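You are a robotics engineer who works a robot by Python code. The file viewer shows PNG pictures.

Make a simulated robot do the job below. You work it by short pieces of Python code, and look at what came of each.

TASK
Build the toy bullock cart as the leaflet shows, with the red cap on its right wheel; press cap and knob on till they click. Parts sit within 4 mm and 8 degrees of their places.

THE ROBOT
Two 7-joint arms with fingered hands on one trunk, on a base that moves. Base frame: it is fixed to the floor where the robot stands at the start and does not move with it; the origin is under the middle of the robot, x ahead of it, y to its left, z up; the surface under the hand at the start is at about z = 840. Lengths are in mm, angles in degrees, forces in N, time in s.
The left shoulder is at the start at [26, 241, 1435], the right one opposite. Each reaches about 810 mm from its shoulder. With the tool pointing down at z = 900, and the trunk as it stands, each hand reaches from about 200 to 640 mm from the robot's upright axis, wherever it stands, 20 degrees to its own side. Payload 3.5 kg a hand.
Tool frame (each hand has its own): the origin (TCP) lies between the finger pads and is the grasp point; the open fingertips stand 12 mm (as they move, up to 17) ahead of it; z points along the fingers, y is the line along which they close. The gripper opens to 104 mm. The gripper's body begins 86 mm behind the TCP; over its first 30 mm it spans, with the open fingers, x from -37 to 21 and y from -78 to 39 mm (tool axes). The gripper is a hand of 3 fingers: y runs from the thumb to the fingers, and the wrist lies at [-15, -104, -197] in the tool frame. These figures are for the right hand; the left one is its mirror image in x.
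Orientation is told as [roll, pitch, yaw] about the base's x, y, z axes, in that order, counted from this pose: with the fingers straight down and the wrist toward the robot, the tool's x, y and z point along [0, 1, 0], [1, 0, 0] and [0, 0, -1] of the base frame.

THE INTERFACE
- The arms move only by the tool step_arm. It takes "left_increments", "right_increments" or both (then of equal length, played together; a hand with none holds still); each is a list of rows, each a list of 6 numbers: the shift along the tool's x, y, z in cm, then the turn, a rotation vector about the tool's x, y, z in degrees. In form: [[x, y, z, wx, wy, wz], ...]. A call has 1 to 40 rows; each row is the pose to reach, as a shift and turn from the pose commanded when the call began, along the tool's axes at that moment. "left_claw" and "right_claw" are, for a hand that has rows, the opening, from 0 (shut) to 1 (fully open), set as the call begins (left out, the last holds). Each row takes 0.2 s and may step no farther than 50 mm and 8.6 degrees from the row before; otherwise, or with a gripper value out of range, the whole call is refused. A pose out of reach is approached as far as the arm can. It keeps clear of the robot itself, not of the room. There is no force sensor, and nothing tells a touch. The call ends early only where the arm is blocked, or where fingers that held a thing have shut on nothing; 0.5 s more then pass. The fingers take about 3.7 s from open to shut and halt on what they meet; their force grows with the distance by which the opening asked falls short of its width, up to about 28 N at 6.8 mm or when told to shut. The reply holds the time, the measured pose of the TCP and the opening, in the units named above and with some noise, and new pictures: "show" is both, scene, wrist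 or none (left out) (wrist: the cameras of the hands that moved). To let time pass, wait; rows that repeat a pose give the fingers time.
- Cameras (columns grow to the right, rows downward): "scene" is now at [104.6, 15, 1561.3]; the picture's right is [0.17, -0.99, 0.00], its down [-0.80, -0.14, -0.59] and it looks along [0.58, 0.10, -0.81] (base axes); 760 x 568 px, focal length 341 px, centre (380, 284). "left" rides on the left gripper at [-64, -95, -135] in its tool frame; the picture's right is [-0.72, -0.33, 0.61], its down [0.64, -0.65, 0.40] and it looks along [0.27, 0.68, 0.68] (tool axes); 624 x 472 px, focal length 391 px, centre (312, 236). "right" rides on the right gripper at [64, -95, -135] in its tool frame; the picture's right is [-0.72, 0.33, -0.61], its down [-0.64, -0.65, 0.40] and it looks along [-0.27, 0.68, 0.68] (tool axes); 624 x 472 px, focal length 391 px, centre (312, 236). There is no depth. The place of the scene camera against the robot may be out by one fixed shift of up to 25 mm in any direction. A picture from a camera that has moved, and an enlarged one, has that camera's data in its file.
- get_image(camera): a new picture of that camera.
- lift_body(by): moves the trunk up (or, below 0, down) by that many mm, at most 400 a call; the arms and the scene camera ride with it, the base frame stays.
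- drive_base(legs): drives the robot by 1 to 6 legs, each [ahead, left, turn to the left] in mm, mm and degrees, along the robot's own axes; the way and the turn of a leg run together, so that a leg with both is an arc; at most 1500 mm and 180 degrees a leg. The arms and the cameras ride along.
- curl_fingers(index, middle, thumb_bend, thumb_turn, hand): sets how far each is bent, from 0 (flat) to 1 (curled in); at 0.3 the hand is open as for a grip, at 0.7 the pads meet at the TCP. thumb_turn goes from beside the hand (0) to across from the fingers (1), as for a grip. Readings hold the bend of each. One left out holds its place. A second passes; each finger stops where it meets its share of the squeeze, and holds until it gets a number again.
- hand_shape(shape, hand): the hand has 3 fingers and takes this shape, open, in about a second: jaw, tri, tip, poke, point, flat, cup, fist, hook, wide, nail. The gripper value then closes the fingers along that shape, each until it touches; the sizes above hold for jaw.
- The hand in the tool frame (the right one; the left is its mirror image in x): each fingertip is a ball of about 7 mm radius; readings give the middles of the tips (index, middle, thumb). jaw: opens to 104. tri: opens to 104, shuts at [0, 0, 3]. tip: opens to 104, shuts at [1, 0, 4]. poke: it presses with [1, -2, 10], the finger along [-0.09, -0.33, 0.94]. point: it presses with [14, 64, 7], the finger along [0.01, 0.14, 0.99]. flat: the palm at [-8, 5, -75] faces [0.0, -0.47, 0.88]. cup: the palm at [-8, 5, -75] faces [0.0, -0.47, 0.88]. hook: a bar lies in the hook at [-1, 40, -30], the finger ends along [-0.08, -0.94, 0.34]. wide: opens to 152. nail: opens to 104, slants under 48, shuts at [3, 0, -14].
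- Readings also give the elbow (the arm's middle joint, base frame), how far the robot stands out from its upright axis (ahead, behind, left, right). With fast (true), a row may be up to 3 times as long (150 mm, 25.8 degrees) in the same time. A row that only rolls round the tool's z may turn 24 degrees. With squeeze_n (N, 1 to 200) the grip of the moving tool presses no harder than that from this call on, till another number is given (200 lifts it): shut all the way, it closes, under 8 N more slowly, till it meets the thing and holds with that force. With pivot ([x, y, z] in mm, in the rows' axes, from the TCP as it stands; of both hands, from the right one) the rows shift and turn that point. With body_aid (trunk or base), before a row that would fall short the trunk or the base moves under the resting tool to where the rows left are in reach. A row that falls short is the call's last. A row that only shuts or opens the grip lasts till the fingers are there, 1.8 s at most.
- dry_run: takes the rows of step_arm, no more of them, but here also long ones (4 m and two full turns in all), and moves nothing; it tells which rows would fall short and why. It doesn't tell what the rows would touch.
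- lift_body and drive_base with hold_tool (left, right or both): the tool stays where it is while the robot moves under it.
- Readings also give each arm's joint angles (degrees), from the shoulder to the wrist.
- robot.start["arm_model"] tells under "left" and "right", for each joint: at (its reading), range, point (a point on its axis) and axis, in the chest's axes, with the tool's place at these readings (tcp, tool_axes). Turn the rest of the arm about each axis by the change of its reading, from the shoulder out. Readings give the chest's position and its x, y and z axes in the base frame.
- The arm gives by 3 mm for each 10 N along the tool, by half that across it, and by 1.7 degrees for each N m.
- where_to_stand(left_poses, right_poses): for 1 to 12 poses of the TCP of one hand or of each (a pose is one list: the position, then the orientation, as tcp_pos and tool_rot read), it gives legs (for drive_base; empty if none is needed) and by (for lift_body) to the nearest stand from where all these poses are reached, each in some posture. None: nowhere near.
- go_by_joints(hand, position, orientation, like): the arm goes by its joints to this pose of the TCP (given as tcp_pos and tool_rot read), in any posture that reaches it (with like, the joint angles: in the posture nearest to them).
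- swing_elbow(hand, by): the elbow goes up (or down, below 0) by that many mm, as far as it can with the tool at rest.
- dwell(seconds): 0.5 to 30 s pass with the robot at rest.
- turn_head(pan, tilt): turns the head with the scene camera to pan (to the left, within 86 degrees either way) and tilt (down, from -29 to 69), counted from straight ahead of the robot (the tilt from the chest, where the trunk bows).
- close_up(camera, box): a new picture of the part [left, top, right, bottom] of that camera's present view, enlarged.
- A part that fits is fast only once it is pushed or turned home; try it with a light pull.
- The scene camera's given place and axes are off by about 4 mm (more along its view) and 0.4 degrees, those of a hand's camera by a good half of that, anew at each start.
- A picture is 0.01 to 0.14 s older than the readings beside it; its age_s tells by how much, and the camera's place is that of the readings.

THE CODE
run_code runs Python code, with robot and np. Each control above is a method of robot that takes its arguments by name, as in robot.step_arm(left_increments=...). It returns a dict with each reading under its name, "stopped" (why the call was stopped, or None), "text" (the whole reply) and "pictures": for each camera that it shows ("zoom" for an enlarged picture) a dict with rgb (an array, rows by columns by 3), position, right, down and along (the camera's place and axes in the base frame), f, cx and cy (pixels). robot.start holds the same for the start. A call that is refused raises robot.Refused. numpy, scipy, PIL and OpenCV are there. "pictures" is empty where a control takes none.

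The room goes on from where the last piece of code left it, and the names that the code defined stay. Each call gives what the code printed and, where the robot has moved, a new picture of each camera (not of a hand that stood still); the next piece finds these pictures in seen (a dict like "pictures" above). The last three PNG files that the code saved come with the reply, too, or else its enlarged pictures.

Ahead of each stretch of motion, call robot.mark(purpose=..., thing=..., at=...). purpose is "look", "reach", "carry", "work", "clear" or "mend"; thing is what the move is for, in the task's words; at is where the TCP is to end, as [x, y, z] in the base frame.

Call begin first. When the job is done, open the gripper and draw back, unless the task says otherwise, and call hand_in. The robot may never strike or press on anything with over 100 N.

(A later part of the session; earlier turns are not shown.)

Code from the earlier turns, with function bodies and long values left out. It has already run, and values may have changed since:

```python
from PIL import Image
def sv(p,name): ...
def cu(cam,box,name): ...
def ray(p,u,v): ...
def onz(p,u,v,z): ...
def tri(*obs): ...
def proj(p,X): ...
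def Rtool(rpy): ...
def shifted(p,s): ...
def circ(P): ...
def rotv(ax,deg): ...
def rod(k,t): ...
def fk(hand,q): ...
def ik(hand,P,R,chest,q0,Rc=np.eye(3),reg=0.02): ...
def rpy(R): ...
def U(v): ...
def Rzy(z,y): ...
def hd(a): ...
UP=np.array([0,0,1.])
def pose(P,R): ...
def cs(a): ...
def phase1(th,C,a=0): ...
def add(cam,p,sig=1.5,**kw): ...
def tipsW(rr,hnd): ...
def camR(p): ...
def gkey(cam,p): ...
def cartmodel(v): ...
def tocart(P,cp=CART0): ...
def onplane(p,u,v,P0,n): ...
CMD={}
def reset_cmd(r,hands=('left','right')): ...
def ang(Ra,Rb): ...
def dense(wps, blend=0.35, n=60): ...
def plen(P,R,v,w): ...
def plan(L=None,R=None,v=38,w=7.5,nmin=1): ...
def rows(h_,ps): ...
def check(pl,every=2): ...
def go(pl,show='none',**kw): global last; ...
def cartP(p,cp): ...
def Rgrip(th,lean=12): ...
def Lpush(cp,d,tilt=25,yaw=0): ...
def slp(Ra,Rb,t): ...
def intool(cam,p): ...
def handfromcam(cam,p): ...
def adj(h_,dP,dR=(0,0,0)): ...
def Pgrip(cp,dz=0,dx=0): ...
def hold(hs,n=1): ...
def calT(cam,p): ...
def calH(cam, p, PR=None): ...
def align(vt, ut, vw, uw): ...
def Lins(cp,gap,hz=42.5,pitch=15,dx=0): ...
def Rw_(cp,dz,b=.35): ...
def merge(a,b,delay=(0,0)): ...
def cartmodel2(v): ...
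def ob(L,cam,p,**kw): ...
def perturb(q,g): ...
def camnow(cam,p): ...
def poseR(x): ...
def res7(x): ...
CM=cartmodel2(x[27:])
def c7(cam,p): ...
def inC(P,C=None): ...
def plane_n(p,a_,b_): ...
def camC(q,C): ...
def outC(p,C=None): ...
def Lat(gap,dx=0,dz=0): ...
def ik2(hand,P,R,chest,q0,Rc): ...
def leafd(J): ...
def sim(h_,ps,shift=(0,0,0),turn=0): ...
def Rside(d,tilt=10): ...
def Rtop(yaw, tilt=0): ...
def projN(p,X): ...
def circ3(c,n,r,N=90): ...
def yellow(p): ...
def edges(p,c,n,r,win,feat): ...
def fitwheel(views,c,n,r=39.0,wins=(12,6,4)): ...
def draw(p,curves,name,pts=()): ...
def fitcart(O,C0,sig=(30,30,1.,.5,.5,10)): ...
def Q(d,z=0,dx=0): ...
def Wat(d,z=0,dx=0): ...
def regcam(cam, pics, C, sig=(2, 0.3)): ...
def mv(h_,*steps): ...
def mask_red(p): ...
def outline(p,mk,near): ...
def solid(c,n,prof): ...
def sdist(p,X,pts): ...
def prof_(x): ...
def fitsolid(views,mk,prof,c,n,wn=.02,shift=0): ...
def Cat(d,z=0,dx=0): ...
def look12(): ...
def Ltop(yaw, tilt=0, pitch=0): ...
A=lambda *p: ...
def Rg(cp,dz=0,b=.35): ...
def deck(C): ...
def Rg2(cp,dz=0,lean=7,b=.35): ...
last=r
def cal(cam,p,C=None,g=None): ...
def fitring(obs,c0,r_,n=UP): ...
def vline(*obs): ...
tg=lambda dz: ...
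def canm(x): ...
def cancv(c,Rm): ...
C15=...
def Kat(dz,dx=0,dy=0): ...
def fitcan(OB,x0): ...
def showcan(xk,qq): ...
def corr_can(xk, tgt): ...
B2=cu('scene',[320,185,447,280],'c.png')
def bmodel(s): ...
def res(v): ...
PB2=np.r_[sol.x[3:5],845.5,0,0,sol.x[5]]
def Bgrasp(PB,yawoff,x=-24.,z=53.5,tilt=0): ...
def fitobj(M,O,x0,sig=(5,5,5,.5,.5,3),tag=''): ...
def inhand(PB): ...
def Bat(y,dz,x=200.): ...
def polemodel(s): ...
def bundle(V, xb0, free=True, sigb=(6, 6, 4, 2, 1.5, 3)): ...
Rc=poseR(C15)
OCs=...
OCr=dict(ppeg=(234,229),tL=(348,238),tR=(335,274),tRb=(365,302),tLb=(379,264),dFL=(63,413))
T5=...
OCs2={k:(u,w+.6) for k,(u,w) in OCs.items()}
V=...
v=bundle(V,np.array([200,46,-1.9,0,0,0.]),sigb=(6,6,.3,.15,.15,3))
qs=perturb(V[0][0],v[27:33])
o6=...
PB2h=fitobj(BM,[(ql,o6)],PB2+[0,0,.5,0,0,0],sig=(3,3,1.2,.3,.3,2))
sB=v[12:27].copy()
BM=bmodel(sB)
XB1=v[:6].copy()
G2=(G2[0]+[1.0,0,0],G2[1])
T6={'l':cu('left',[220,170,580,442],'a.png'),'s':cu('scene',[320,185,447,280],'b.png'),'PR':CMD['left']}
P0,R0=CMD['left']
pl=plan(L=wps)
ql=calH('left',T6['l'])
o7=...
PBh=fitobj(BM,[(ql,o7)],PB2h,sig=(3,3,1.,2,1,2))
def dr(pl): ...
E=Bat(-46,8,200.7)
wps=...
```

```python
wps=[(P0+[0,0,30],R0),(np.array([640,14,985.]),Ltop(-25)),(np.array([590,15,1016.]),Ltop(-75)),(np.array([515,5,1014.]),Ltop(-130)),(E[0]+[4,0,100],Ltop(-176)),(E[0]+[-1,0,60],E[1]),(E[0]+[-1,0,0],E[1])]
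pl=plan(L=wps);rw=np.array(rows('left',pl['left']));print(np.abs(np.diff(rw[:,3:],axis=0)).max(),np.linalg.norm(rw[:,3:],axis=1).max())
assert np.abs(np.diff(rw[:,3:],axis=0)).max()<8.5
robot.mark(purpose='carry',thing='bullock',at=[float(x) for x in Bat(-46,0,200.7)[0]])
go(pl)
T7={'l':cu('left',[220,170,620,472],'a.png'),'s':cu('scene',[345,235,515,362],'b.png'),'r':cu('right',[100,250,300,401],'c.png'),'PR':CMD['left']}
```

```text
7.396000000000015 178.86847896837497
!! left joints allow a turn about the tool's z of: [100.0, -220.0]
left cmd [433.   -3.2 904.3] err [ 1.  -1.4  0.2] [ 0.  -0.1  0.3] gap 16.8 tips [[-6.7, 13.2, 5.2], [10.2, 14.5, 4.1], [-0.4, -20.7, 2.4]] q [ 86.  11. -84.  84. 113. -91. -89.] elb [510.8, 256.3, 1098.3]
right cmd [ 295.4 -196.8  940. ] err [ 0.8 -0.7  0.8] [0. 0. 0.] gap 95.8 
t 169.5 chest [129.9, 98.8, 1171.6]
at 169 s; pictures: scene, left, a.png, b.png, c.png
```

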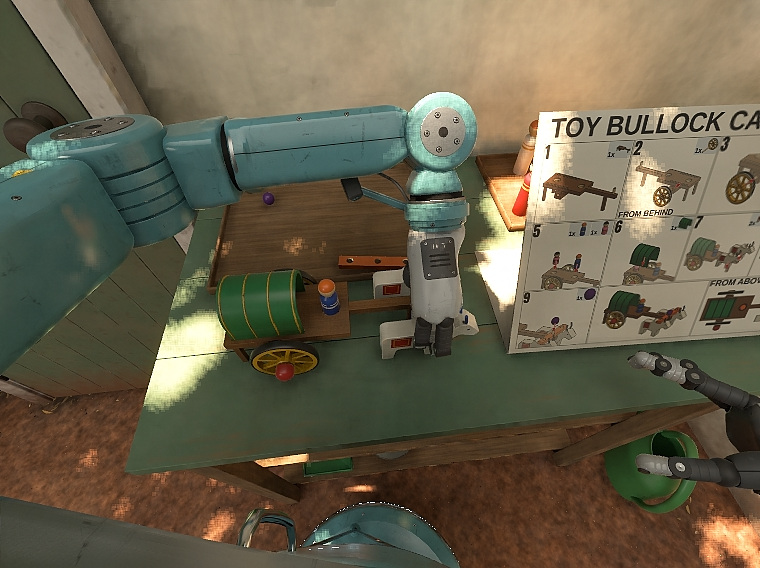

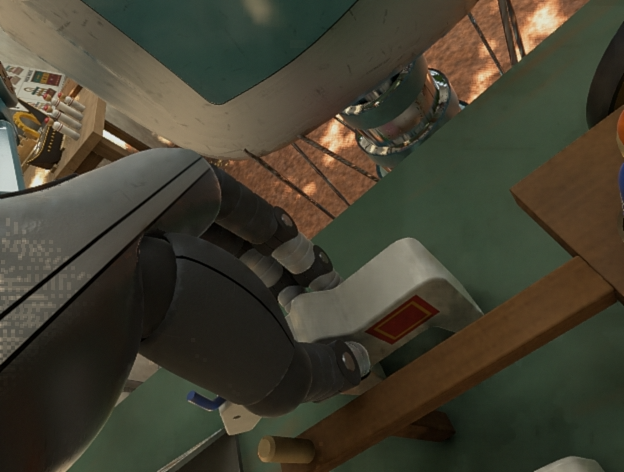

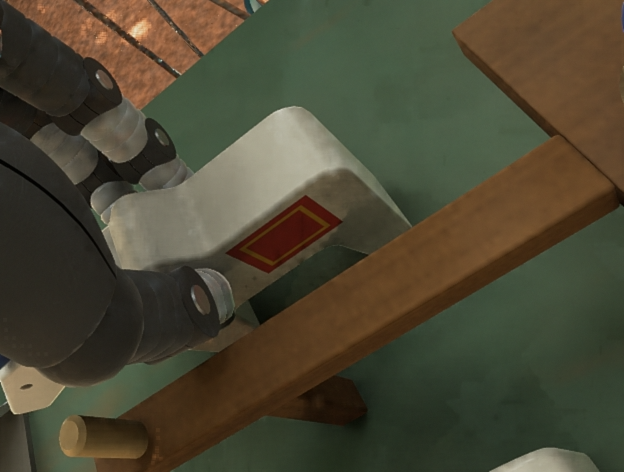

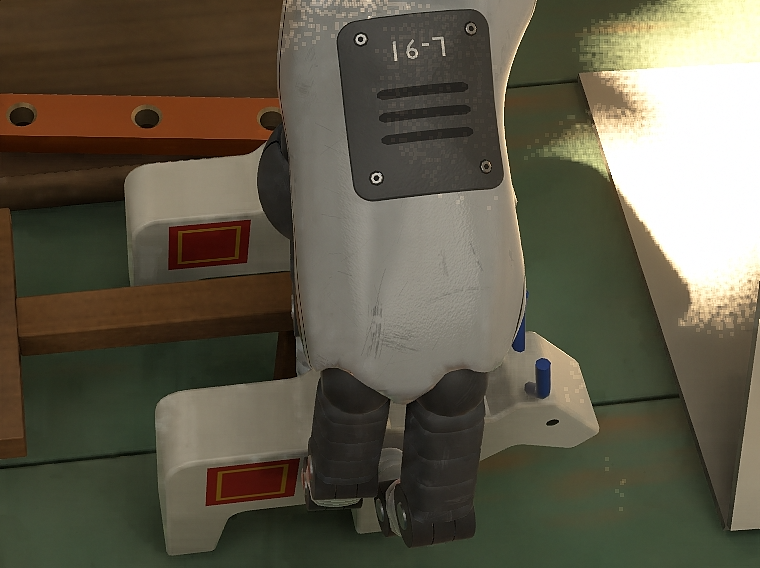

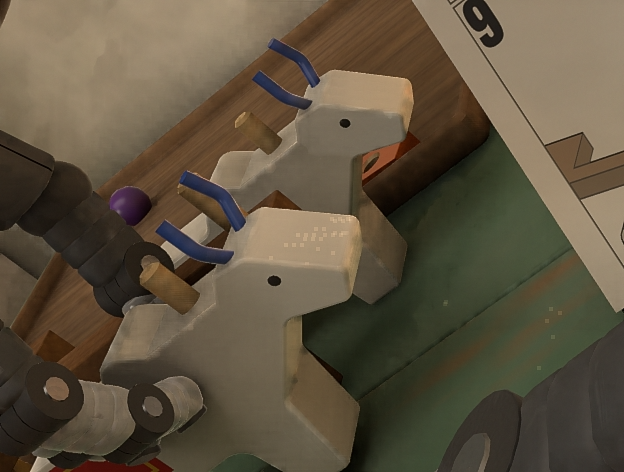

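```python
for k,p in BM.items(): CM['B1'+k]=outC(p,XB1)
OC7s=dict(dFL=(10,209),dFR=(24,436),rL=(17,298),rR=(19,336),rRb=(22,356),B1bTR_r=(169,227),B1bTF_r=(251,220),B1bBF_r=(247,263),B1bBR_r=(169,270))
OC7r=dict(B1peg=(242,120),B1horn_r=(257,76),B1horn_l=(272,43),B1eye_r=(345,123))
V=[(cal('scene',T7['s']),OC7s,dict(bTR_r=(206,468),bTF_r=(300,458),bBF_r=(294,496),bBR_r=(205,506),eye_r=(553,423),horn_r=(543,363),fRR_r=(168,556),fRF_r=(214,551)),(1,.15)),
(calH('left',T7['l']),dict(ppeg=(69,437),dFR=(453,32),rR=(559,134),rL=(617,189)),dict(bTF_l=(226,253),bTR_l=(305,195),bBR_l=(343,222),bBF_l=(269,274),eye_l=(26,386)),(3,.3)),
(calH('right',T7['r']),OC7r,dict(peg=(148,272),horn_r=(161,227),horn_l=(186,177),eye_r=(274,281)),(3,.3))]
v=bundle(V,np.array([200.7,-47,6,0,0,0.]),free=False)
```

```text
bull [199.53, -40.48, 4.76, -0.08, -0.15, 0.57] sd [0.32, 0.56, 0.36, 0.42, 0.26, 0.26] 
pole [213.8, 6.9, 65.1, 54.3, 199.9, 87.9] 
shape [12.0, -65.3, -39.5, 57.2, 33.3, 31.9, 61.3, -75.6, -61.6, -16.5, -2.4, 81.4, 23.2, 11.2, 93.1] 
cams [-0.25, 0.14, 0.14, 0.02, -0.04, 0.0, 4.74, 0.83, -0.96, -0.33, -0.14, -0.7, 0.59, -0.47, 1.17, 0.1, -0.03, -0.02] 
res [0.2, -0.5, 1.5, 1.5, -1.1, -0.9, -0.4, 0.7, -0.8, -0.3, 0.5, 0.3, -0.2, -0.6, 0.1, -0.6, -0.1, 0.2, 0.9, -0.5, -1.1, -0.6, -1.1, -0.4, -0.1, -0.6, -0.8, -0.1, 1.2, 2.2, 1.1, 0.8, 0.3, 0.6, 0.8, -0.0, -2.4, 0.9, -0.1, -0.2, 0.6, -0.3, -1.0, -0.1, 1.1, -0.1, 0.8, -0.0, -0.3, -0.6, -0.6, 1.0, 0.4, -0.2, -0.1, -0.5, -0.5, 0.1, 0.0, 0.2, 0.9, 0.6, 0.3, -0.9, -0.9, 0.1, -0.2, 0.3]
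peg top - pole peg top [-0.62, -40.36, -1.77]
at 169 s; pictures: none, as the robot has not moved
```

```python
d=Rc@np.array([1.0,-5.4,0])
go(plan(L=mv('left',d+[0,0,-3.0],d+[0,0,-6.2])['left'],v=3.5))
T8={'l':cu('left',[220,170,620,472],'a.png'),'s':cu('scene',[345,245,515,372],'b.png'),'r':cu('right',[100,250,300,401],'c.png'),'PR':CMD['left']}
```

```text
!! left joints allow a turn about the tool's z of: [110.0, -220.0]
left cmd [427.5  -3.9 898.1] err [ 0.6 -3.  -0.9] [-0.1 -0.1  0.3] gap 16.8 tips [[-6.7, 13.2, 5.2], [10.2, 14.5, 4.1], [-0.4, -20.7, 2.4]] q [ 85.  11. -85.  85. 112. -90. -89.] elb [510.2, 256.5, 1093.9]
right cmd [ 295.4 -196.8  940. ] err [ 0.7 -0.7  0.9] [0. 0. 0.] gap 95.8 
t 170.6 chest [129.8, 98.9, 1171.6]
at 171 s; pictures: scene, left, a.png, b.png, c.png
```

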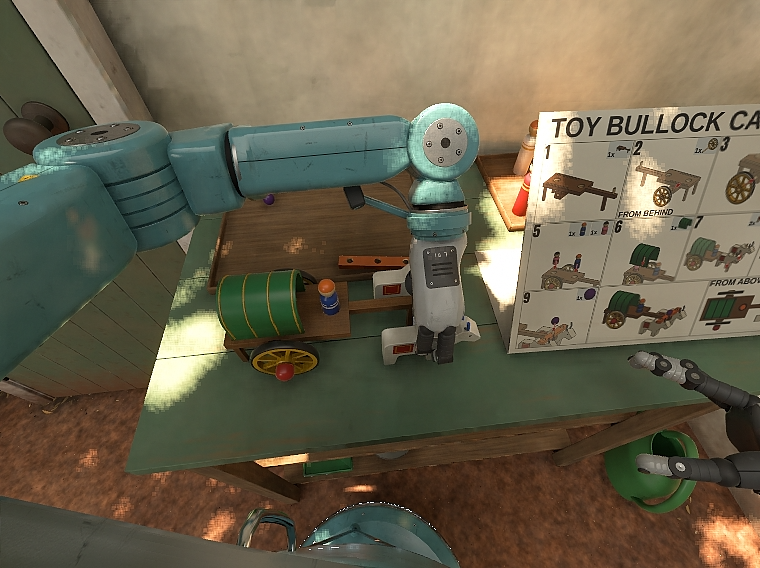

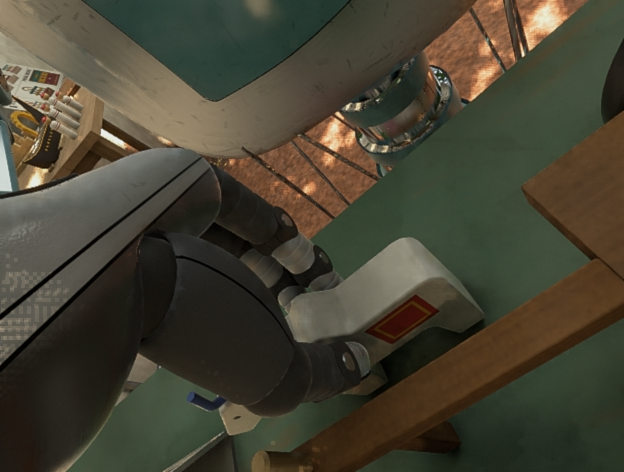

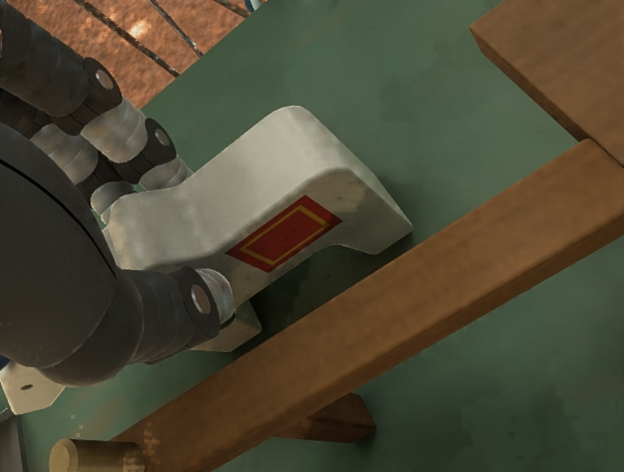

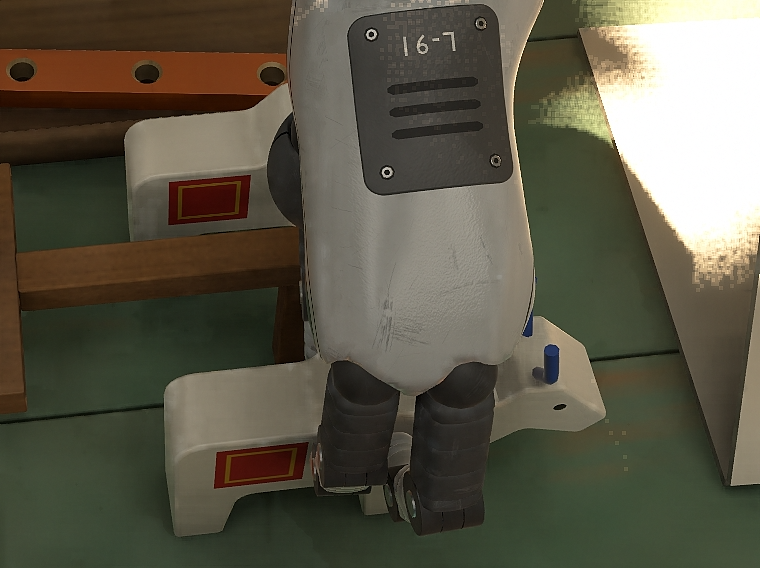

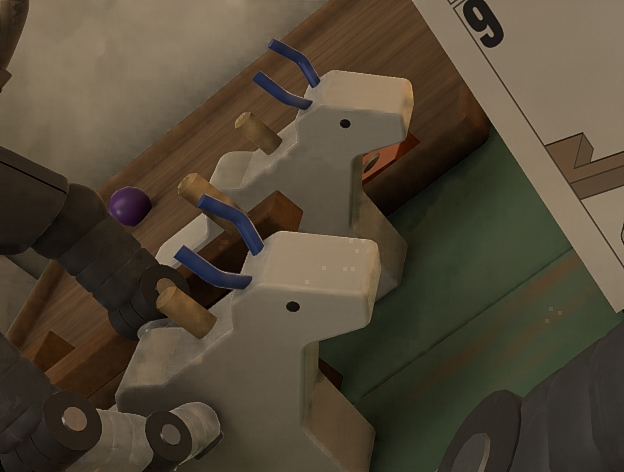

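```python
OC8s={k:(u,w-44.7) for k,(u,w) in OC7s.items()}
V=[(cal('scene',T8['s']),OC8s,dict(bTR_r=(216,452),bTF_r=(309,442),bBF_r=(302,479),bBR_r=(214,489),eye_r=(560,407),horn_r=(552,349),fRR_r=(176,537),fRF_r=(222,532)),(1,.15)),
(calH('left',T8['l']),dict(ppeg=(59,458),dFR=(470,27),rR=(589,137)),dict(bTF_l=(226,253),bTR_l=(305,194),bBR_l=(342,222),bBF_l=(268,273),eye_l=(27,387),fRR_l=(414,230),fRF_l=(376,255)),(3,.3)),
(calH('right',T8['r']),{**OC7r,'ppeg':(187,183),'tL':(278,190)},dict(peg=(165,296),horn_r=(179,252),horn_l=(203,200),eye_r=(293,306)),(3,.3))]
v=bundle(V,np.array([200.7,-46,-2,0,0,0.]),free=False)
Y1=cu('scene',[290,205,417,300],'a.png')
```

```text
bull [201.33, -46.3, -1.86, -0.27, 0.13, 0.79] sd [0.32, 0.59, 0.36, 0.4, 0.25, 0.26] 
pole [213.8, 6.9, 65.1, 54.3, 199.9, 87.9] 
shape [12.0, -65.3, -39.5, 57.2, 33.3, 31.9, 61.3, -75.6, -61.6, -16.5, -2.4, 81.4, 23.2, 11.2, 93.1] 
cams [-0.14, 0.13, 0.2, 0.01, -0.03, -0.02, 4.15, -0.05, -1.31, -0.48, -0.17, -0.77, 1.7, -0.99, 0.64, 0.04, -0.15, -0.02] 
res [0.3, -0.4, 1.5, 1.5, -1.0, -0.9, -0.4, 0.7, -0.8, -0.2, 0.5, 0.4, -0.2, -0.5, 0.1, -0.5, -0.0, 0.2, 0.6, -0.5, -1.0, -0.8, -0.8, -0.7, -0.2, -0.7, -0.3, -0.5, 0.7, 1.6, 1.0, 1.4, 0.1, 1.1, 1.2, 2.2, -1.7, 0.7, -0.0, -0.7, -1.2, -0.9, 0.6, -0.2, 1.5, -1.6, 0.8, -0.9, -0.8, -0.2, 0.1, 1.0, -0.5, 1.5, 0.3, -0.1, -0.3, -0.4, -0.5, -0.0, -0.0, 0.4, -0.8, 0.0, -0.1, 0.7, 0.8, 0.5, 0.8, -1.4, -0.1, -0.2, -0.3, 0.3]
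peg top - pole peg top [1.57, -45.92, -8.39]
at 171 s; pictures: a.png
```

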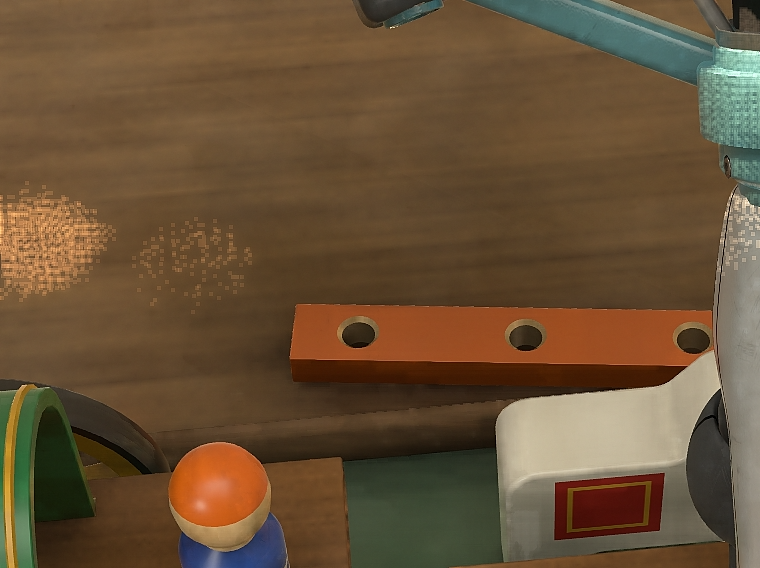

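```python
XB2=v[:6].copy();gS=v[27:33].copy()
qy=perturb(cal('scene',Y1),gS);q2=perturb(cal('scene',B2),gS)
l5=calH('left',T5['l'],T5['PR']);l6=calH('left',T6['l'],T6['PR'])
for z in (853,855,857):
    print(z,'scene far edge',[onz(qy,*uv,z) for uv in ((165,432),(330,417),(490,403))],[onz(q2,*uv,z) for uv in ((300,519),(440,507),(580,495),(690,484))])
print('outer base',[onz(qy,*uv,839.3) for uv in ((347,461),(495,447))],[onz(q2,*uv,839.3) for uv in ((300,566),(700,530))])
print('holes',[onz(qy,*uv,855.7) for uv in ((357,332),(525,335),(693,338))])
print('tri holes',tri((q2,346,455),(l5,307,438)),tri((q2,514,458),(l5,458,381)),tri((q2,514,458),(l6,482,421)))
for nm,q in (('a',l5),('b',l6)):
    im=Image.fromarray(np.clip(q['rgb'].astype(float)*2.2,0,255).astype(np.uint8)).crop((380,270,624,472)).resize((976,808),Image.BICUBIC);im.save(nm+'.png')
Image.fromarray(np.clip(B2['rgb'].astype(float)*1.8,0,255).astype(np.uint8)).crop((480,380,760,568)).resize((1120,752),Image.BICUBIC).save('c.png')
```

```text
853 scene far edge [array([581.7, 127.8, 853. ]), array([580.1,  84. , 853. ]), array([578.3,  41. , 853. ])] [array([580.2,  43.6, 853. ]), array([578.6,   5.6, 853. ]), array([576.9, -32.8, 853. ]), array([576.2, -63.4, 853. ])]
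855 scene far edge [array([580.1, 127.6, 855. ]), array([578.5,  83.9, 855. ]), array([576.8,  41.2, 855. ])] [array([578.6,  43.8, 855. ]), array([577. ,   5.9, 855. ]), array([575.4, -32.3, 855. ]), array([574.6, -62.7, 855. ])]
857 scene far edge [array([578.5, 127.4, 857. ]), array([576.9,  83.9, 857. ]), array([575.2,  41.4, 857. ])] [array([577.,  44., 857.]), array([575.4,   6.3, 857. ]), array([573.8, -31.8, 857. ]), array([573., -62., 857.])]
outer base [array([575.1,  80.9, 839.3]), array([573.7,  40.5, 839.3])] [array([574.7,  44.7, 839.3]), array([570.4, -66.6, 839.3])]
holes [array([606.3,  73.9, 855.7]), array([598.3,  28.5, 855.7]), array([590.3, -16.9, 855.7])]
tri holes (array([596. ,  27.9, 857.5]), [1.0, 1.0]) (array([587.3, -17.2, 858.6]), [1.0, 1.0]) (array([587.8, -17. , 858.1]), [0.8, 0.8])
at 171 s; pictures: a.png, b.png, c.png
```

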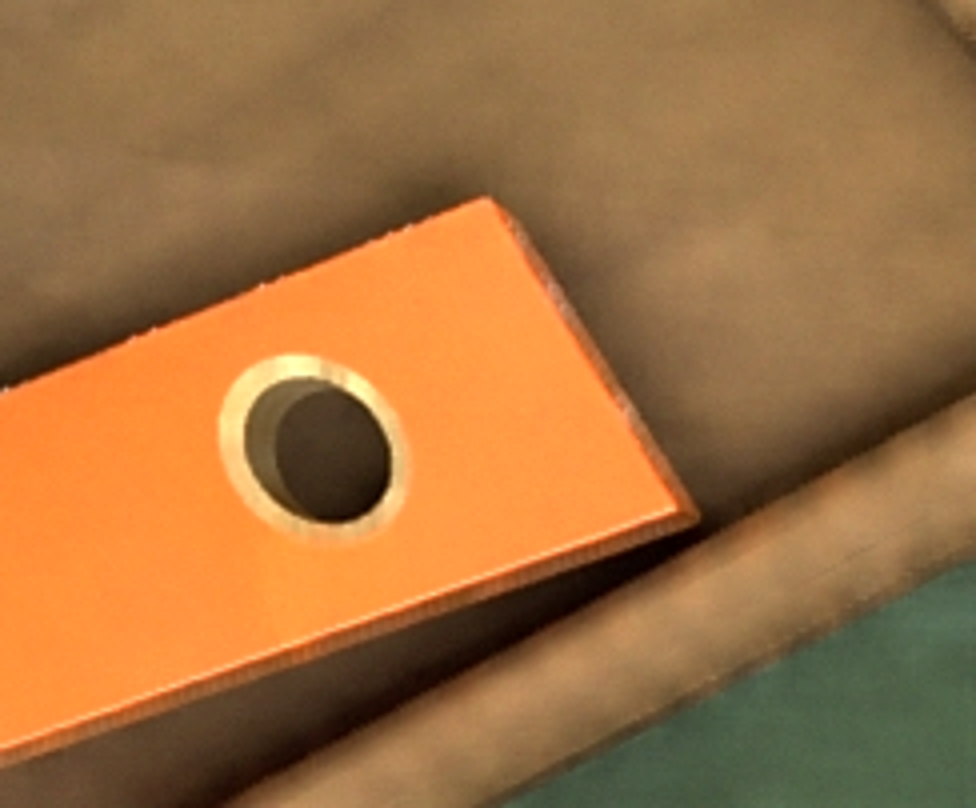

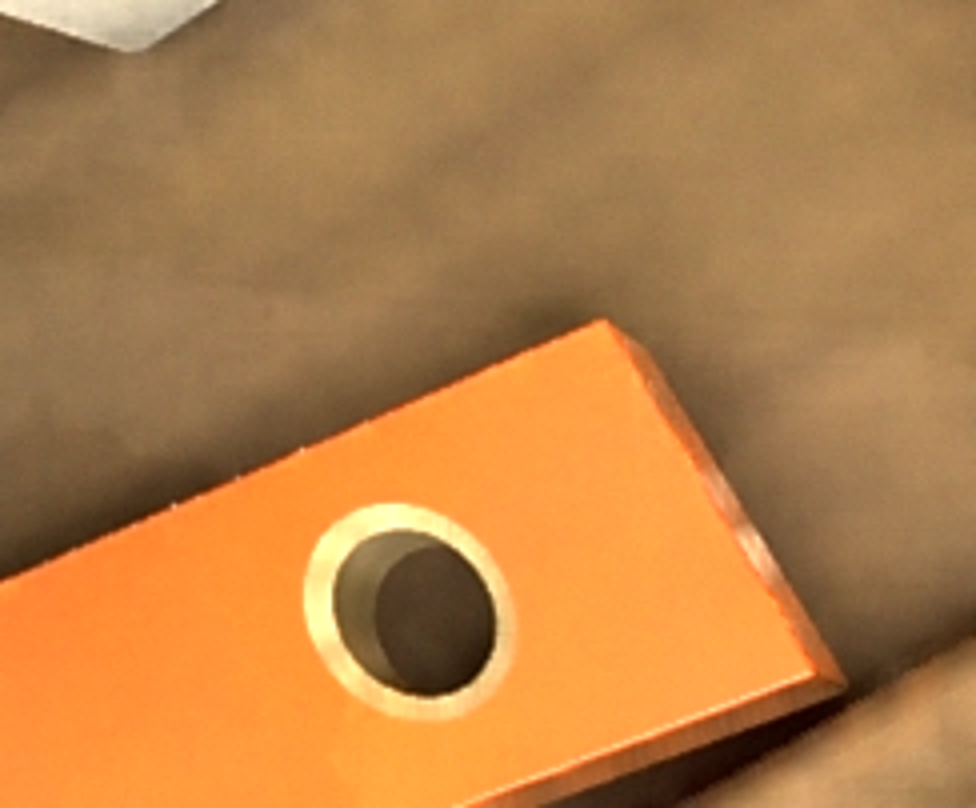

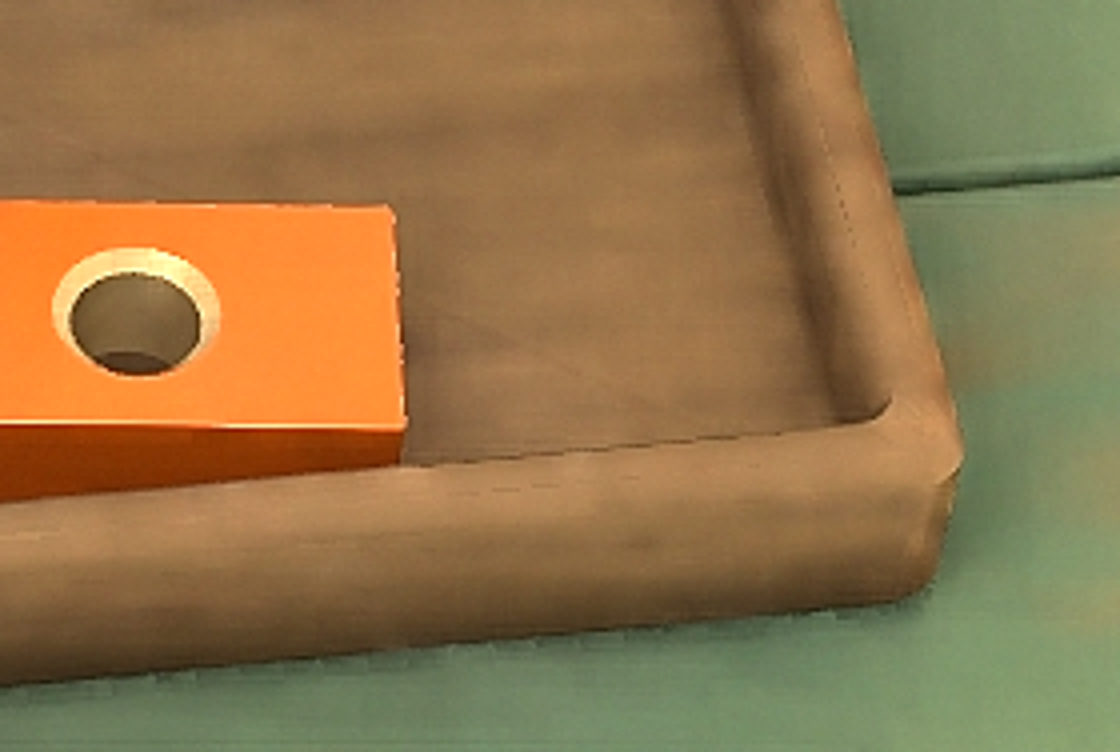

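```python
P0,R0=CMD['left']
robot.mark(purpose='clear',thing='bullock',at=[float(x) for x in P0+[0,0,55]])
go(hold(['left']),left_claw=0.29)
th=np.array(last['left_fingertips'][2]);RY=Ltop(-10)
holeH=np.array([595.8,27.7,856.5])   # in the hand's own reckoning
Pdrag=holeH+[0,0,7-2.3]-RY@th
wps=[(P0+[0,0,36],R0),(P0+[2,4,62],Ltop(-176)),(np.array([490,25,968.]),Ltop(-120)),(np.array([565,30,960.]),Ltop(-62)),(Pdrag+[-3,0,62],Ltop(-18)),(Pdrag+[0,0,12],RY)]
pl=plan(L=wps);dr(pl);rw=np.array(rows('left',pl['left']));assert np.abs(np.diff(rw[:,3:],axis=0)).max()<8.5
print([np.round(p[0]).astype(int).tolist() for p in pl['left']])
robot.mark(purpose='reach',thing='yoke',at=[float(x) for x in Pdrag])
go(pl)
T9={'l':cu('left',[260,170,620,442],'a.png'),'s':cu('scene',[320,205,447,300],'b.png'),'c':cu('scene',[345,245,515,372],'c.png'),'PR':CMD['left']}
```

```text
!! left joints allow a turn about the tool's z of: [110.0, -220.0]
left cmd [427.5  -3.9 898.1] err [ 0.1 -0.7 -2.7] [ 0.1 -0.1  0.5] gap 31.1 tips [[-5.9, 21.4, 4.7], [12.0, 22.8, 3.8], [-0.4, -25.1, 2.6]] q [ 85.  11. -85.  85. 112. -90. -89.] elb [512.4, 256.2, 1093.1]
right cmd [ 295.4 -196.8  940. ] err [ 0.7 -0.8  0.8] [0. 0. 0.] gap 95.8 
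t 171.7 chest [129.8, 98.8, 1171.6]
every row is in reach
[[428, -4, 917], [429, -1, 952], [436, 3, 959], [444, 6, 962], [452, 9, 963], [460, 12, 964], [467, 16, 965], [475, 19, 966], [484, 21, 966], [492, 23, 967], [501, 25, 966], [510, 26, 966], [519, 27, 965], [529, 28, 964], [538, 28, 963], [548, 29, 962], [557, 29, 960], [566, 29, 957], [575, 29, 953], [584, 28, 948], [593, 27, 942], [601, 26, 936], [610, 25, 929], [617, 24, 916], [620, 24, 890], [621, 24, 876]]
!! left joints allow a turn about the tool's z of: [150.0, -110.0]
left cmd [620.6  23.7 875.8] err [ 1.3 -3.5  0.2] [ 0.   0.  -0.1] gap 30.7 tips [[-5.9, 21.4, 4.7], [12.0, 22.8, 3.8], [0.2, -24.0, 3.2]] q [ 85.  25. -91. 102.  39. -84.  88.] elb [517.1, 331.1, 1098.5]
right cmd [ 295.4 -196.8  940. ] err [ 0.7 -0.9  0.8] [0. 0. 0.] gap 95.8 
t 177.3 chest [130.0, 98.2, 1170.5]
at 177 s; pictures: scene, left, a.png, b.png, c.png
```

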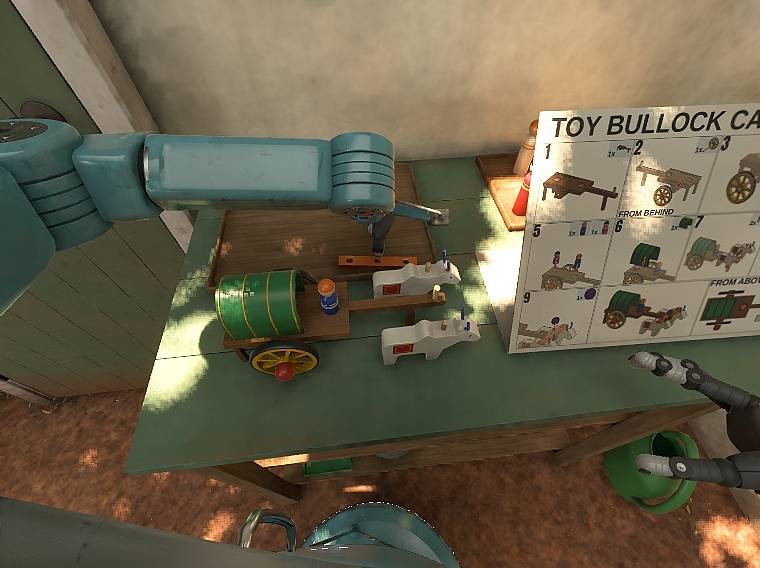

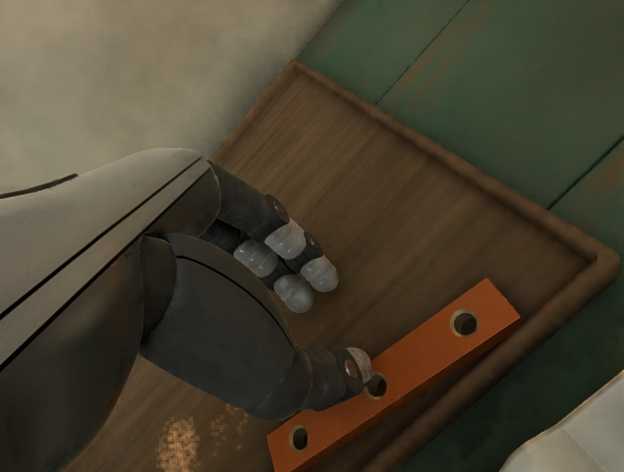

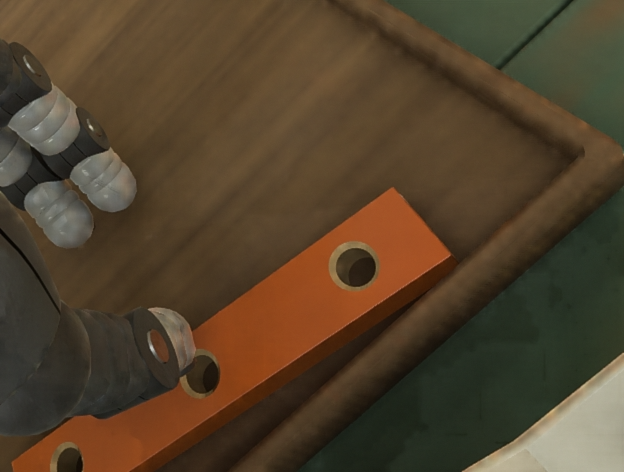

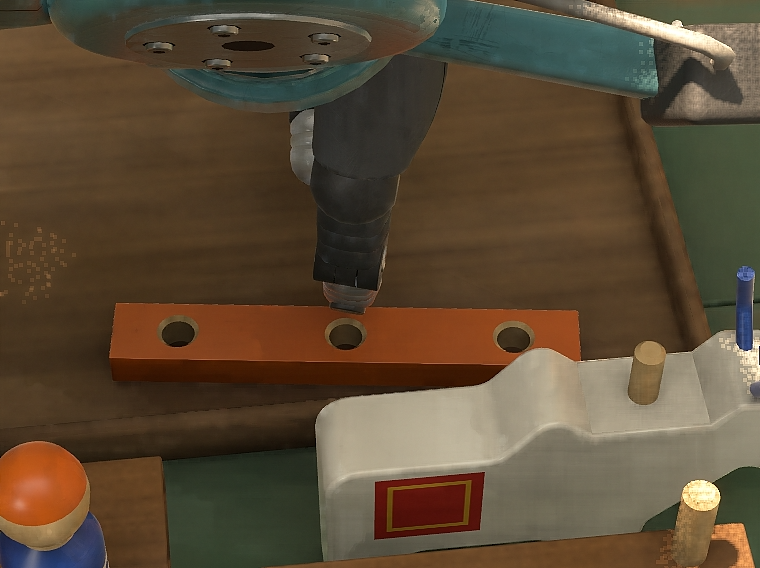

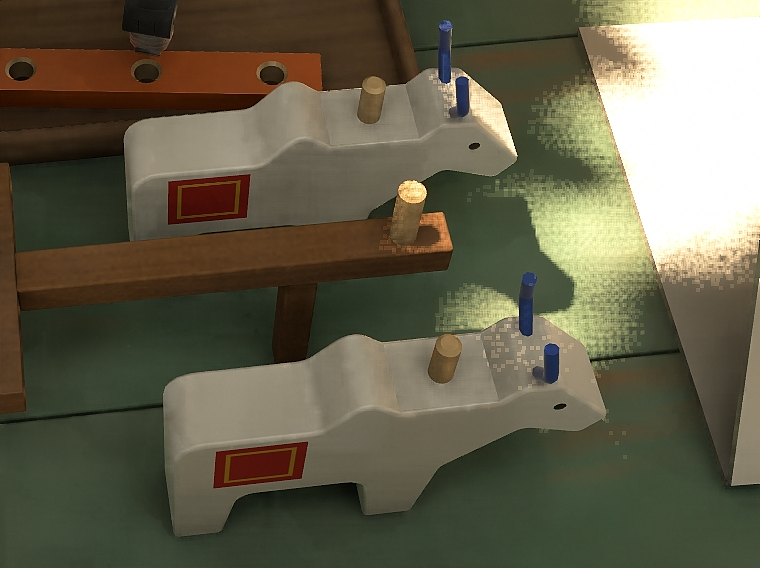

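```python
YT=10.0
YM=dict(hR=[0,-46,YT],hM=[0,0,YT],hL=[0,46,YT],fR=[9.8,-63.7,YT],nR=[-9.8,-63.7,YT],nRb=[-9.8,-63.7,0],fRb=[9.8,-63.7,0],fL=[9.8,63.7,YT],nL=[-9.8,63.7,YT],nLb=[-9.8,63.7,0],fLb=[9.8,63.7,0])
YM={k:np.array(p,float) for k,p in YM.items()}
ql=calH('left',T9['l'])
PY=fitobj(YM,[(ql,dict(hR=(354,266),hM=(199,373),hL=(67,461),fR=(393,188),nR=(450,256),nRb=(456,263),fL=(12,461)))],[595.8,27.7,846.5,0,0,-10],sig=(4,4,2,.4,.4,2))
qs=perturb(cal('scene',T9['s']),gS)
PYs=fitobj(YM,[(qs,dict(hL=(178,331),hM=(346,334),hR=(514,337),fL=(116,303),nL=(109,358),nLb=(113,380),fR=(578,311)))],[598,28,845.5,0,0,-10],sig=(4,4,1,.3,.3,2))
th=np.array(last['left_fingertips'][2]);T=CMD['left'][0]+CMD['left'][1]@th
print('thumb in yoke frame',inC(T,PY),'predicted in scene',proj(qs,outC(inC(T,PY),PYs)))
qc=perturb(cal('scene',T9['c']),gS)
print('pegs',[inC(onz(qc,*uv,outC([200,0,z],C15)[2]),C15) for uv,z in (((374,85),79.5),((412,191),87.9),((448,345),79.5))])
```

```text
[595.03, 30.3, 844.4, 0.07, -0.08, -10.46] res [-0.6, -0.3, 0.4, -0.7, -0.1, 3.0, -1.0, -0.4, -0.4, -0.7, 5.0, 4.1, 0.0, -1.1]
 [598.06, 28.31, 845.97, 0.0, -0.01, -10.05] res [-0.3, 0.0, -0.4, 0.1, -0.1, 0.1, 0.5, -0.2, 0.8, -0.5, 0.3, 0.7, -0.7, 0.0]
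thumb in yoke frame [ 2.4 -1.8 28.2] predicted in scene [352.2 283.3]
pegs [array([198.7,  46.9,  79.3]), array([199.6,   0.3,  87.9]), array([201. , -45.8,  79.7])]
at 177 s; pictures: none, as the robot has not moved
```

```python
Ry=rotv(UP,PY[5]);d0=Ry@np.array([-2.8,1.3,0])
steps=[d0+[0,0,-7],d0+[0,0,-12.9],d0+[0,0,-12.9]+Ry@np.array([17.,0,0])]
P0,R0=CMD['left'];wps=[(P0+steps[0],R0),(P0+steps[1],R0,0),(P0+steps[2],R0)]
robot.mark(purpose='work',thing='yoke',at=[float(x) for x in wps[-1][0]])
ps=[wps[0],(P0+d0+[0,0,-11.5],R0),wps[1][:2]]+[(P0+steps[1]+Ry@np.array([s,0,0]),R0) for s in (2,7,12,15.5,17)]
go({'left':ps})
T10={'l':cu('left',[220,190,580,462],'a.png'),'s':cu('scene',[320,205,447,300],'b.png'),'PR':CMD['left']}
```

```text
!! left joints allow a turn about the tool's z of: [140.0, -100.0]
left cmd [634.8  22.4 862.9] err [-1.5 -2.4  3.9] [-0.   0.3 -0.1] gap 29.8 tips [[-5.9, 21.4, 4.7], [12.0, 22.8, 3.8], [-0.3, -23.0, 2.9]] q [ 84.  25. -90.  98.  39. -81.  86.] elb [516.1, 330.1, 1091.8]
right cmd [ 295.4 -196.8  940. ] err [ 0.3 -0.4  2.5] [-0.1 -0.1  0. ] gap 95.8 
t 179.3 chest [127.6, 98.0, 1171.3]
at 179 s; pictures: scene, left, a.png, b.png
```

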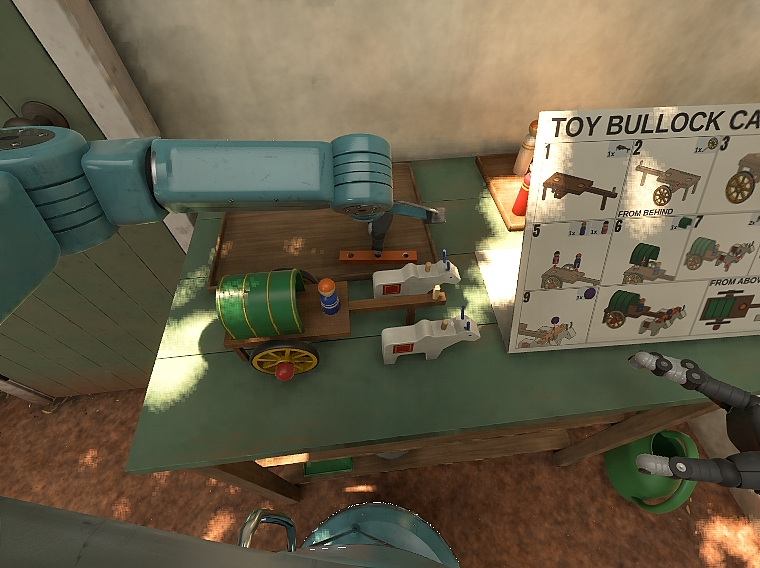

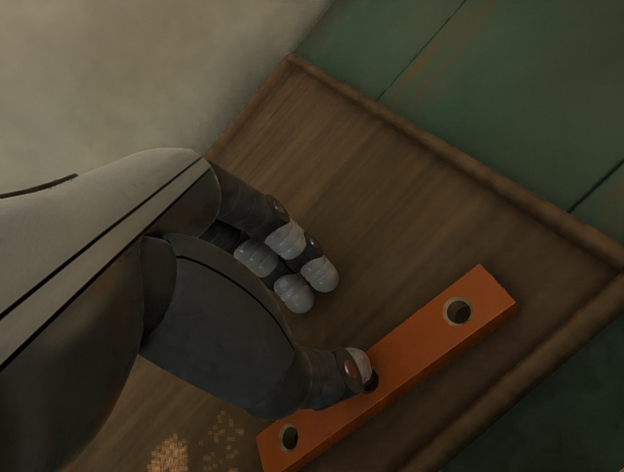

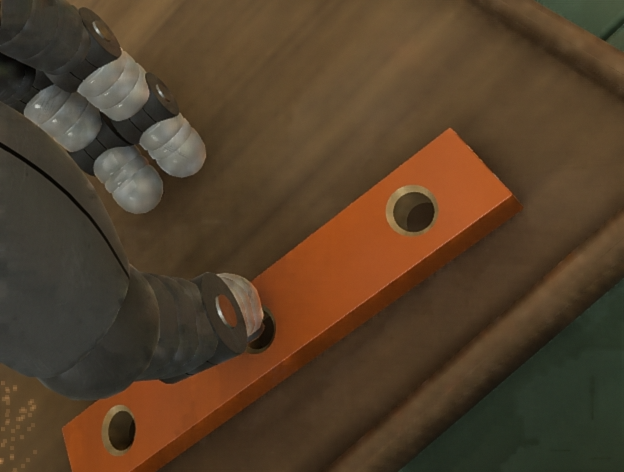

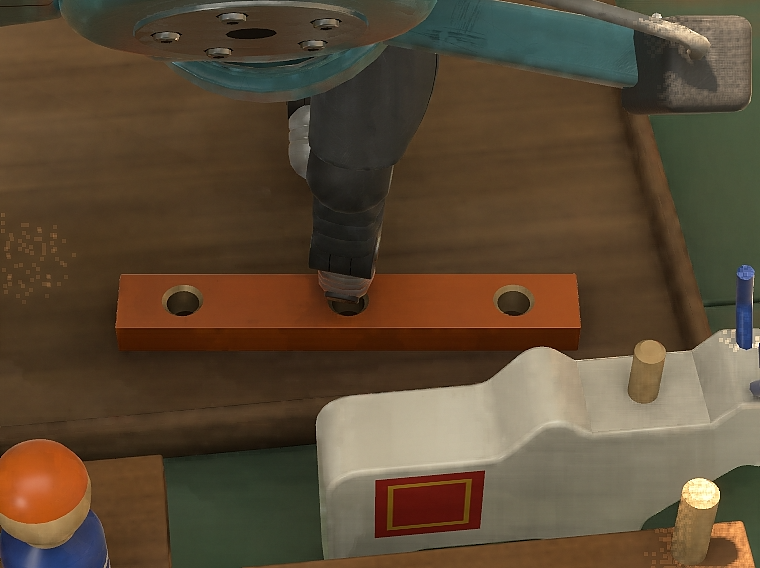

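```python
ql=calH('left',T10['l'])
PY2=fitobj(YM,[(ql,dict(hR=(412,210),hL=(120,429),fR=(450,127),nR=(514,194),nRb=(522,207),fL=(62,429)))],[610,28,842,0,0,-9],sig=(6,6,4,.4,.4,3))
qs=perturb(cal('scene',T10['s']),gS)
PY2s=fitobj(YM,[(qs,dict(hL=(182,300),hR=(514,301),fL=(120,274),nL=(116,327),nLb=(120,350),fR=(577,274),nR=(581,327),nRb=(578,349)))],[611,26,845.9,0,0,-9],sig=(6,6,.5,.3,.3,3))
th=np.array(last['left_fingertips'][2]);T=CMD['left'][0]+CMD['left'][1]@th
print('thumb in yoke frame',inC(T,PY2),'moved',PY2s-PYs)
print('rim',[inC(onz(qs,*uv,855),PY2s) for uv in ((30,425),(300,399))])
```

```text
[608.44, 26.85, 841.61, 0.09, -0.09, -8.64] res [0.2, -0.5, -0.6, 1.0, -0.1, 0.3, -2.3, -0.3, 1.9, 0.4, 0.6, -0.7]
 [609.77, 25.85, 846.09, -0.01, 0.01, -8.69] res [0.7, 0.1, 0.3, -0.9, 1.3, -0.3, 0.4, 0.1, -0.2, 0.4, -1.1, -0.3, -0.6, 0.0, -0.7, 1.4]
thumb in yoke frame [ 3.7 -0.1 18.4] moved [11.7 -2.5  0.1 -0.   0.   1.4]
rim [array([-42.9,  84.4,   8.9]), array([-34.1,  12.9,   8.9])]
at 179 s; pictures: none, as the robot has not moved
```

```python
PYh=np.r_[PY2s[:3]+[-2.7,1.0,-0.9],0,0,-8.7]
def Ygrasp(PY,h):
    R=Ltop(PY[5],0,2.0);return (outC([0,0,h],PY)-R@np.array([2.3,-1.6,3.5]),R)
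G=Ygrasp(PYh,10.0);P0,R0=CMD['left'];print(G[0])
robot.mark(purpose='reach',thing='yoke',at=[float(x) for x in Ygrasp(PYh,8.3)[0]])
pl=plan(L=[(P0+[0,0,8],R0),(np.r_[G[0][:2],P0[2]+8],G[1]),G],v=9);print([p[0] for p in pl['left']])
go(pl)
T11={'l':cu('left',[200,170,560,442],'a.png'),'s':cu('scene',[320,205,447,300],'b.png'),'r':cu('right',[140,250,260,341],'c.png'),'PR':CMD['left']}
```

```text
[608.2  24.4 858.7]
[array([634.8,  22.4, 866.7]), array([629.7,  22.8, 870.7]), array([622.2,  23.3, 870.9]), array([614.6,  23.9, 870.8]), array([608.3,  24.3, 867.5]), array([608.2,  24.4, 861.7]), array([608.2,  24.4, 858.7])]
!! left joints allow a turn about the tool's z of: [170.0, -120.0]
left cmd [608.2  24.4 858.7] err [-1.6 -2.1 -0. ] [-0.2 -0.1  0.1] gap 31.7 tips [[-5.9, 21.4, 4.7], [12.0, 22.8, 3.8], [-0.4, -22.5, 2.4]] q [ 82.  25. -93. 104.  34. -86.  94.] elb [514.2, 329.1, 1087.4]
right cmd [ 295.4 -196.8  940. ] err [ 1.2 -1.2  1.5] [0. 0. 0.] gap 95.8 
t 181.0 chest [129.6, 98.0, 1171.1]
at 181 s; pictures: scene, left, a.png, b.png, c.png
```

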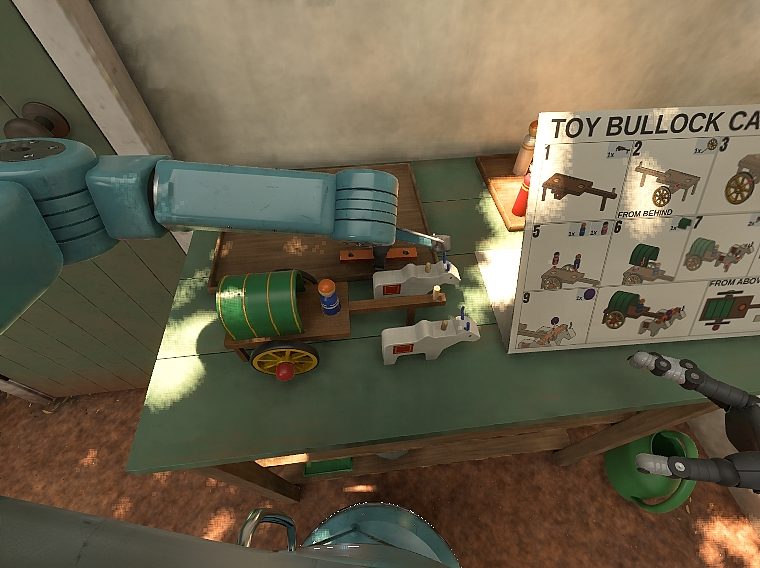

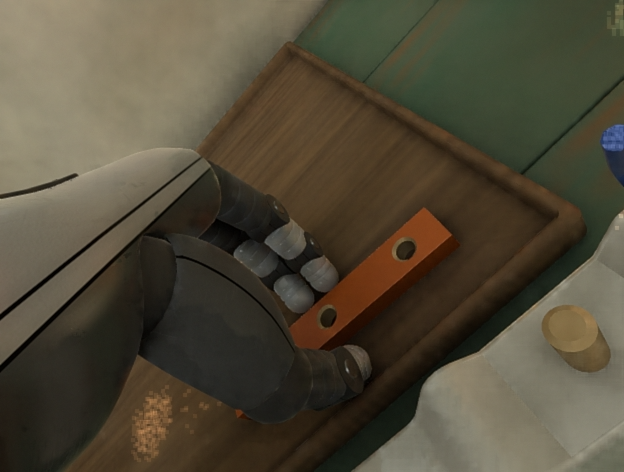

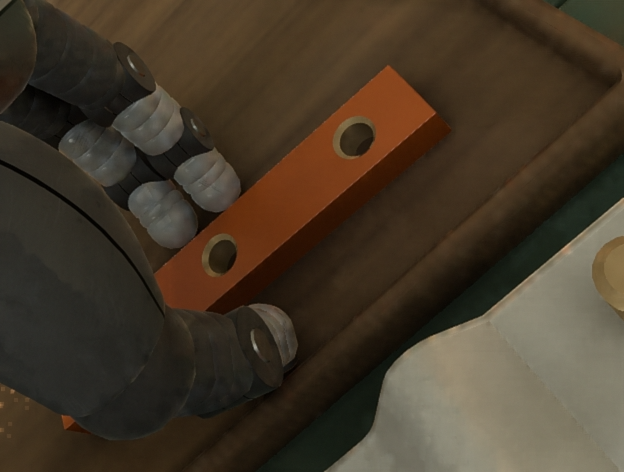

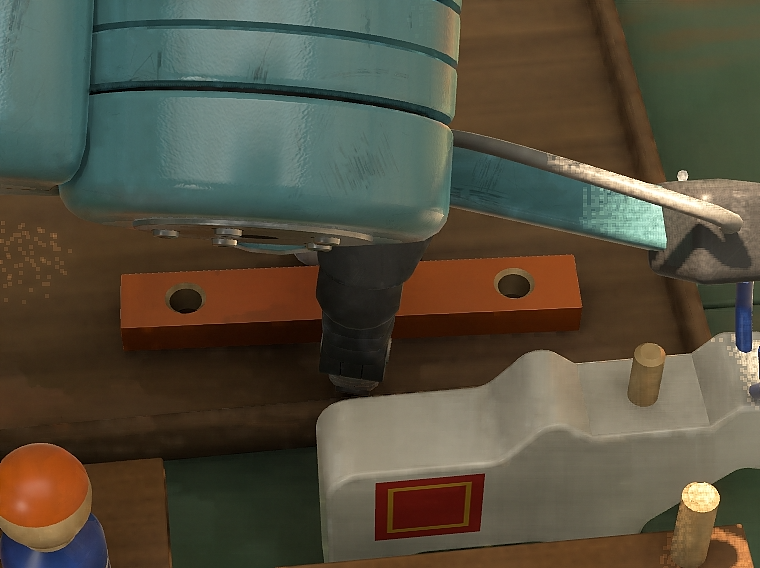

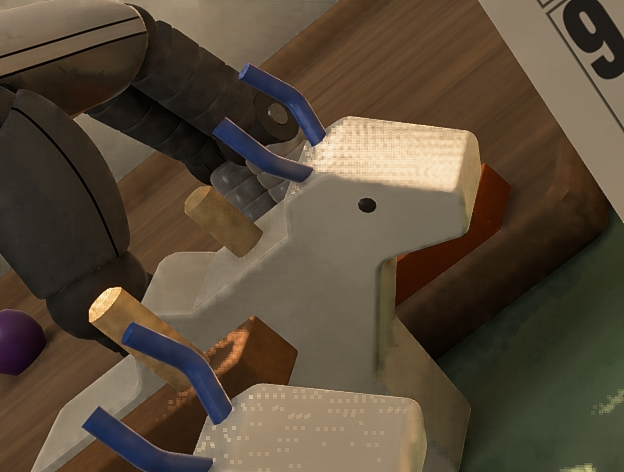

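```python
ql=calH('left',T11['l'])
PY3=fitobj(YM,[(ql,dict(hR=(354,137),hM=(220,255),fR=(389,65),nR=(436,112),nRb=(453,130),nLb=(66,431)))],[610,27,845.2,0,0,-5],sig=(6,6,1.2,.4,.4,3))
qs=perturb(cal('scene',T11['s']),gS)
PY3s=fitobj(YM,[(qs,dict(hL=(185,298),hR=(514,283),fL=(122,275),nL=(121,329),nLb=(124,352),fR=(574,254),nR=(582,308),nRb=(580,330)))],[612,26,845.9,0,0,-6],sig=(6,6,.5,.3,.3,3))
print([inC(CMD['left'][0]+CMD['left'][1]@np.array(t),PY3) for t in last['left_fingertips']])
```

```text
[611.94, 24.95, 846.65, 0.26, 0.04, -6.25] res [0.2, -0.3, -1.9, -1.1, 0.1, -0.7, 0.1, 0.7, -0.4, 1.0, 22.8, 0.5]
 [613.84, 24.69, 846.1, -0.06, -0.03, -5.24] res [0.4, 0.6, 0.6, 0.4, -0.1, 0.2, 0.4, -0.6, 0.7, -0.3, -0.9, 0.6, -0.2, -1.0, -1.3, 0.3]
[array([17.6, -7.8,  8.2]), array([19.7, 10. ,  9.1]), array([-26.1,  -0.4,   8.9])]
at 181 s; pictures: none, as the robot has not moved
```

```python
G=Ygrasp(np.r_[612.4,25.0,846.3,0,0,-5.8],7.9);print(G[0])
go({'left':[G]})
go(hold(['left']),left_claw=0,squeeze_n=8)
T12={'l':cu('left',[200,170,560,442],'a.png'),'s':cu('scene',[320,205,447,300],'b.png'),'PR':CMD['left']}
```

```text
[613.6  22.6 857.8]
!! left joints allow a turn about the tool's z of: [160.0, -110.0]
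left cmd [613.6  22.6 857.8] err [-2.2 -1.4  1.8] [-0.3  0.3 -0. ] gap 30.3 tips [[-5.9, 21.4, 4.7], [12.0, 22.8, 3.8], [2.5, -26.0, 3.5]] q [ 82.  24. -92. 102.  34. -87.  95.] elb [512.9, 324.4, 1087.2]
right cmd [ 295.4 -196.8  940. ] err [ 0.9 -1.1  1.4] [0. 0. 0.] gap 95.8 
t 181.6 chest [129.3, 98.3, 1171.1]
!! left joints allow a turn about the tool's z of: [160.0, -110.0]
left cmd [613.6  22.6 857.8] err [-1.5 -2.9  1.2] [-0.3  0.  -0. ] gap 14.9 tips [[-5.5, 13.9, 3.8], [10.7, 13.0, 3.3], [0.3, -16.7, 3.0]] q [ 82.  23. -92. 102.  34. -87.  95.] elb [512.9, 324.4, 1087.2]
right cmd [ 295.4 -196.8  940. ] err [ 1.1 -1.2  1.4] [0. 0. 0.] gap 95.8 
t 183.1 chest [129.5, 98.0, 1171.0]
at 183 s; pictures: scene, left, a.png, b.png
```

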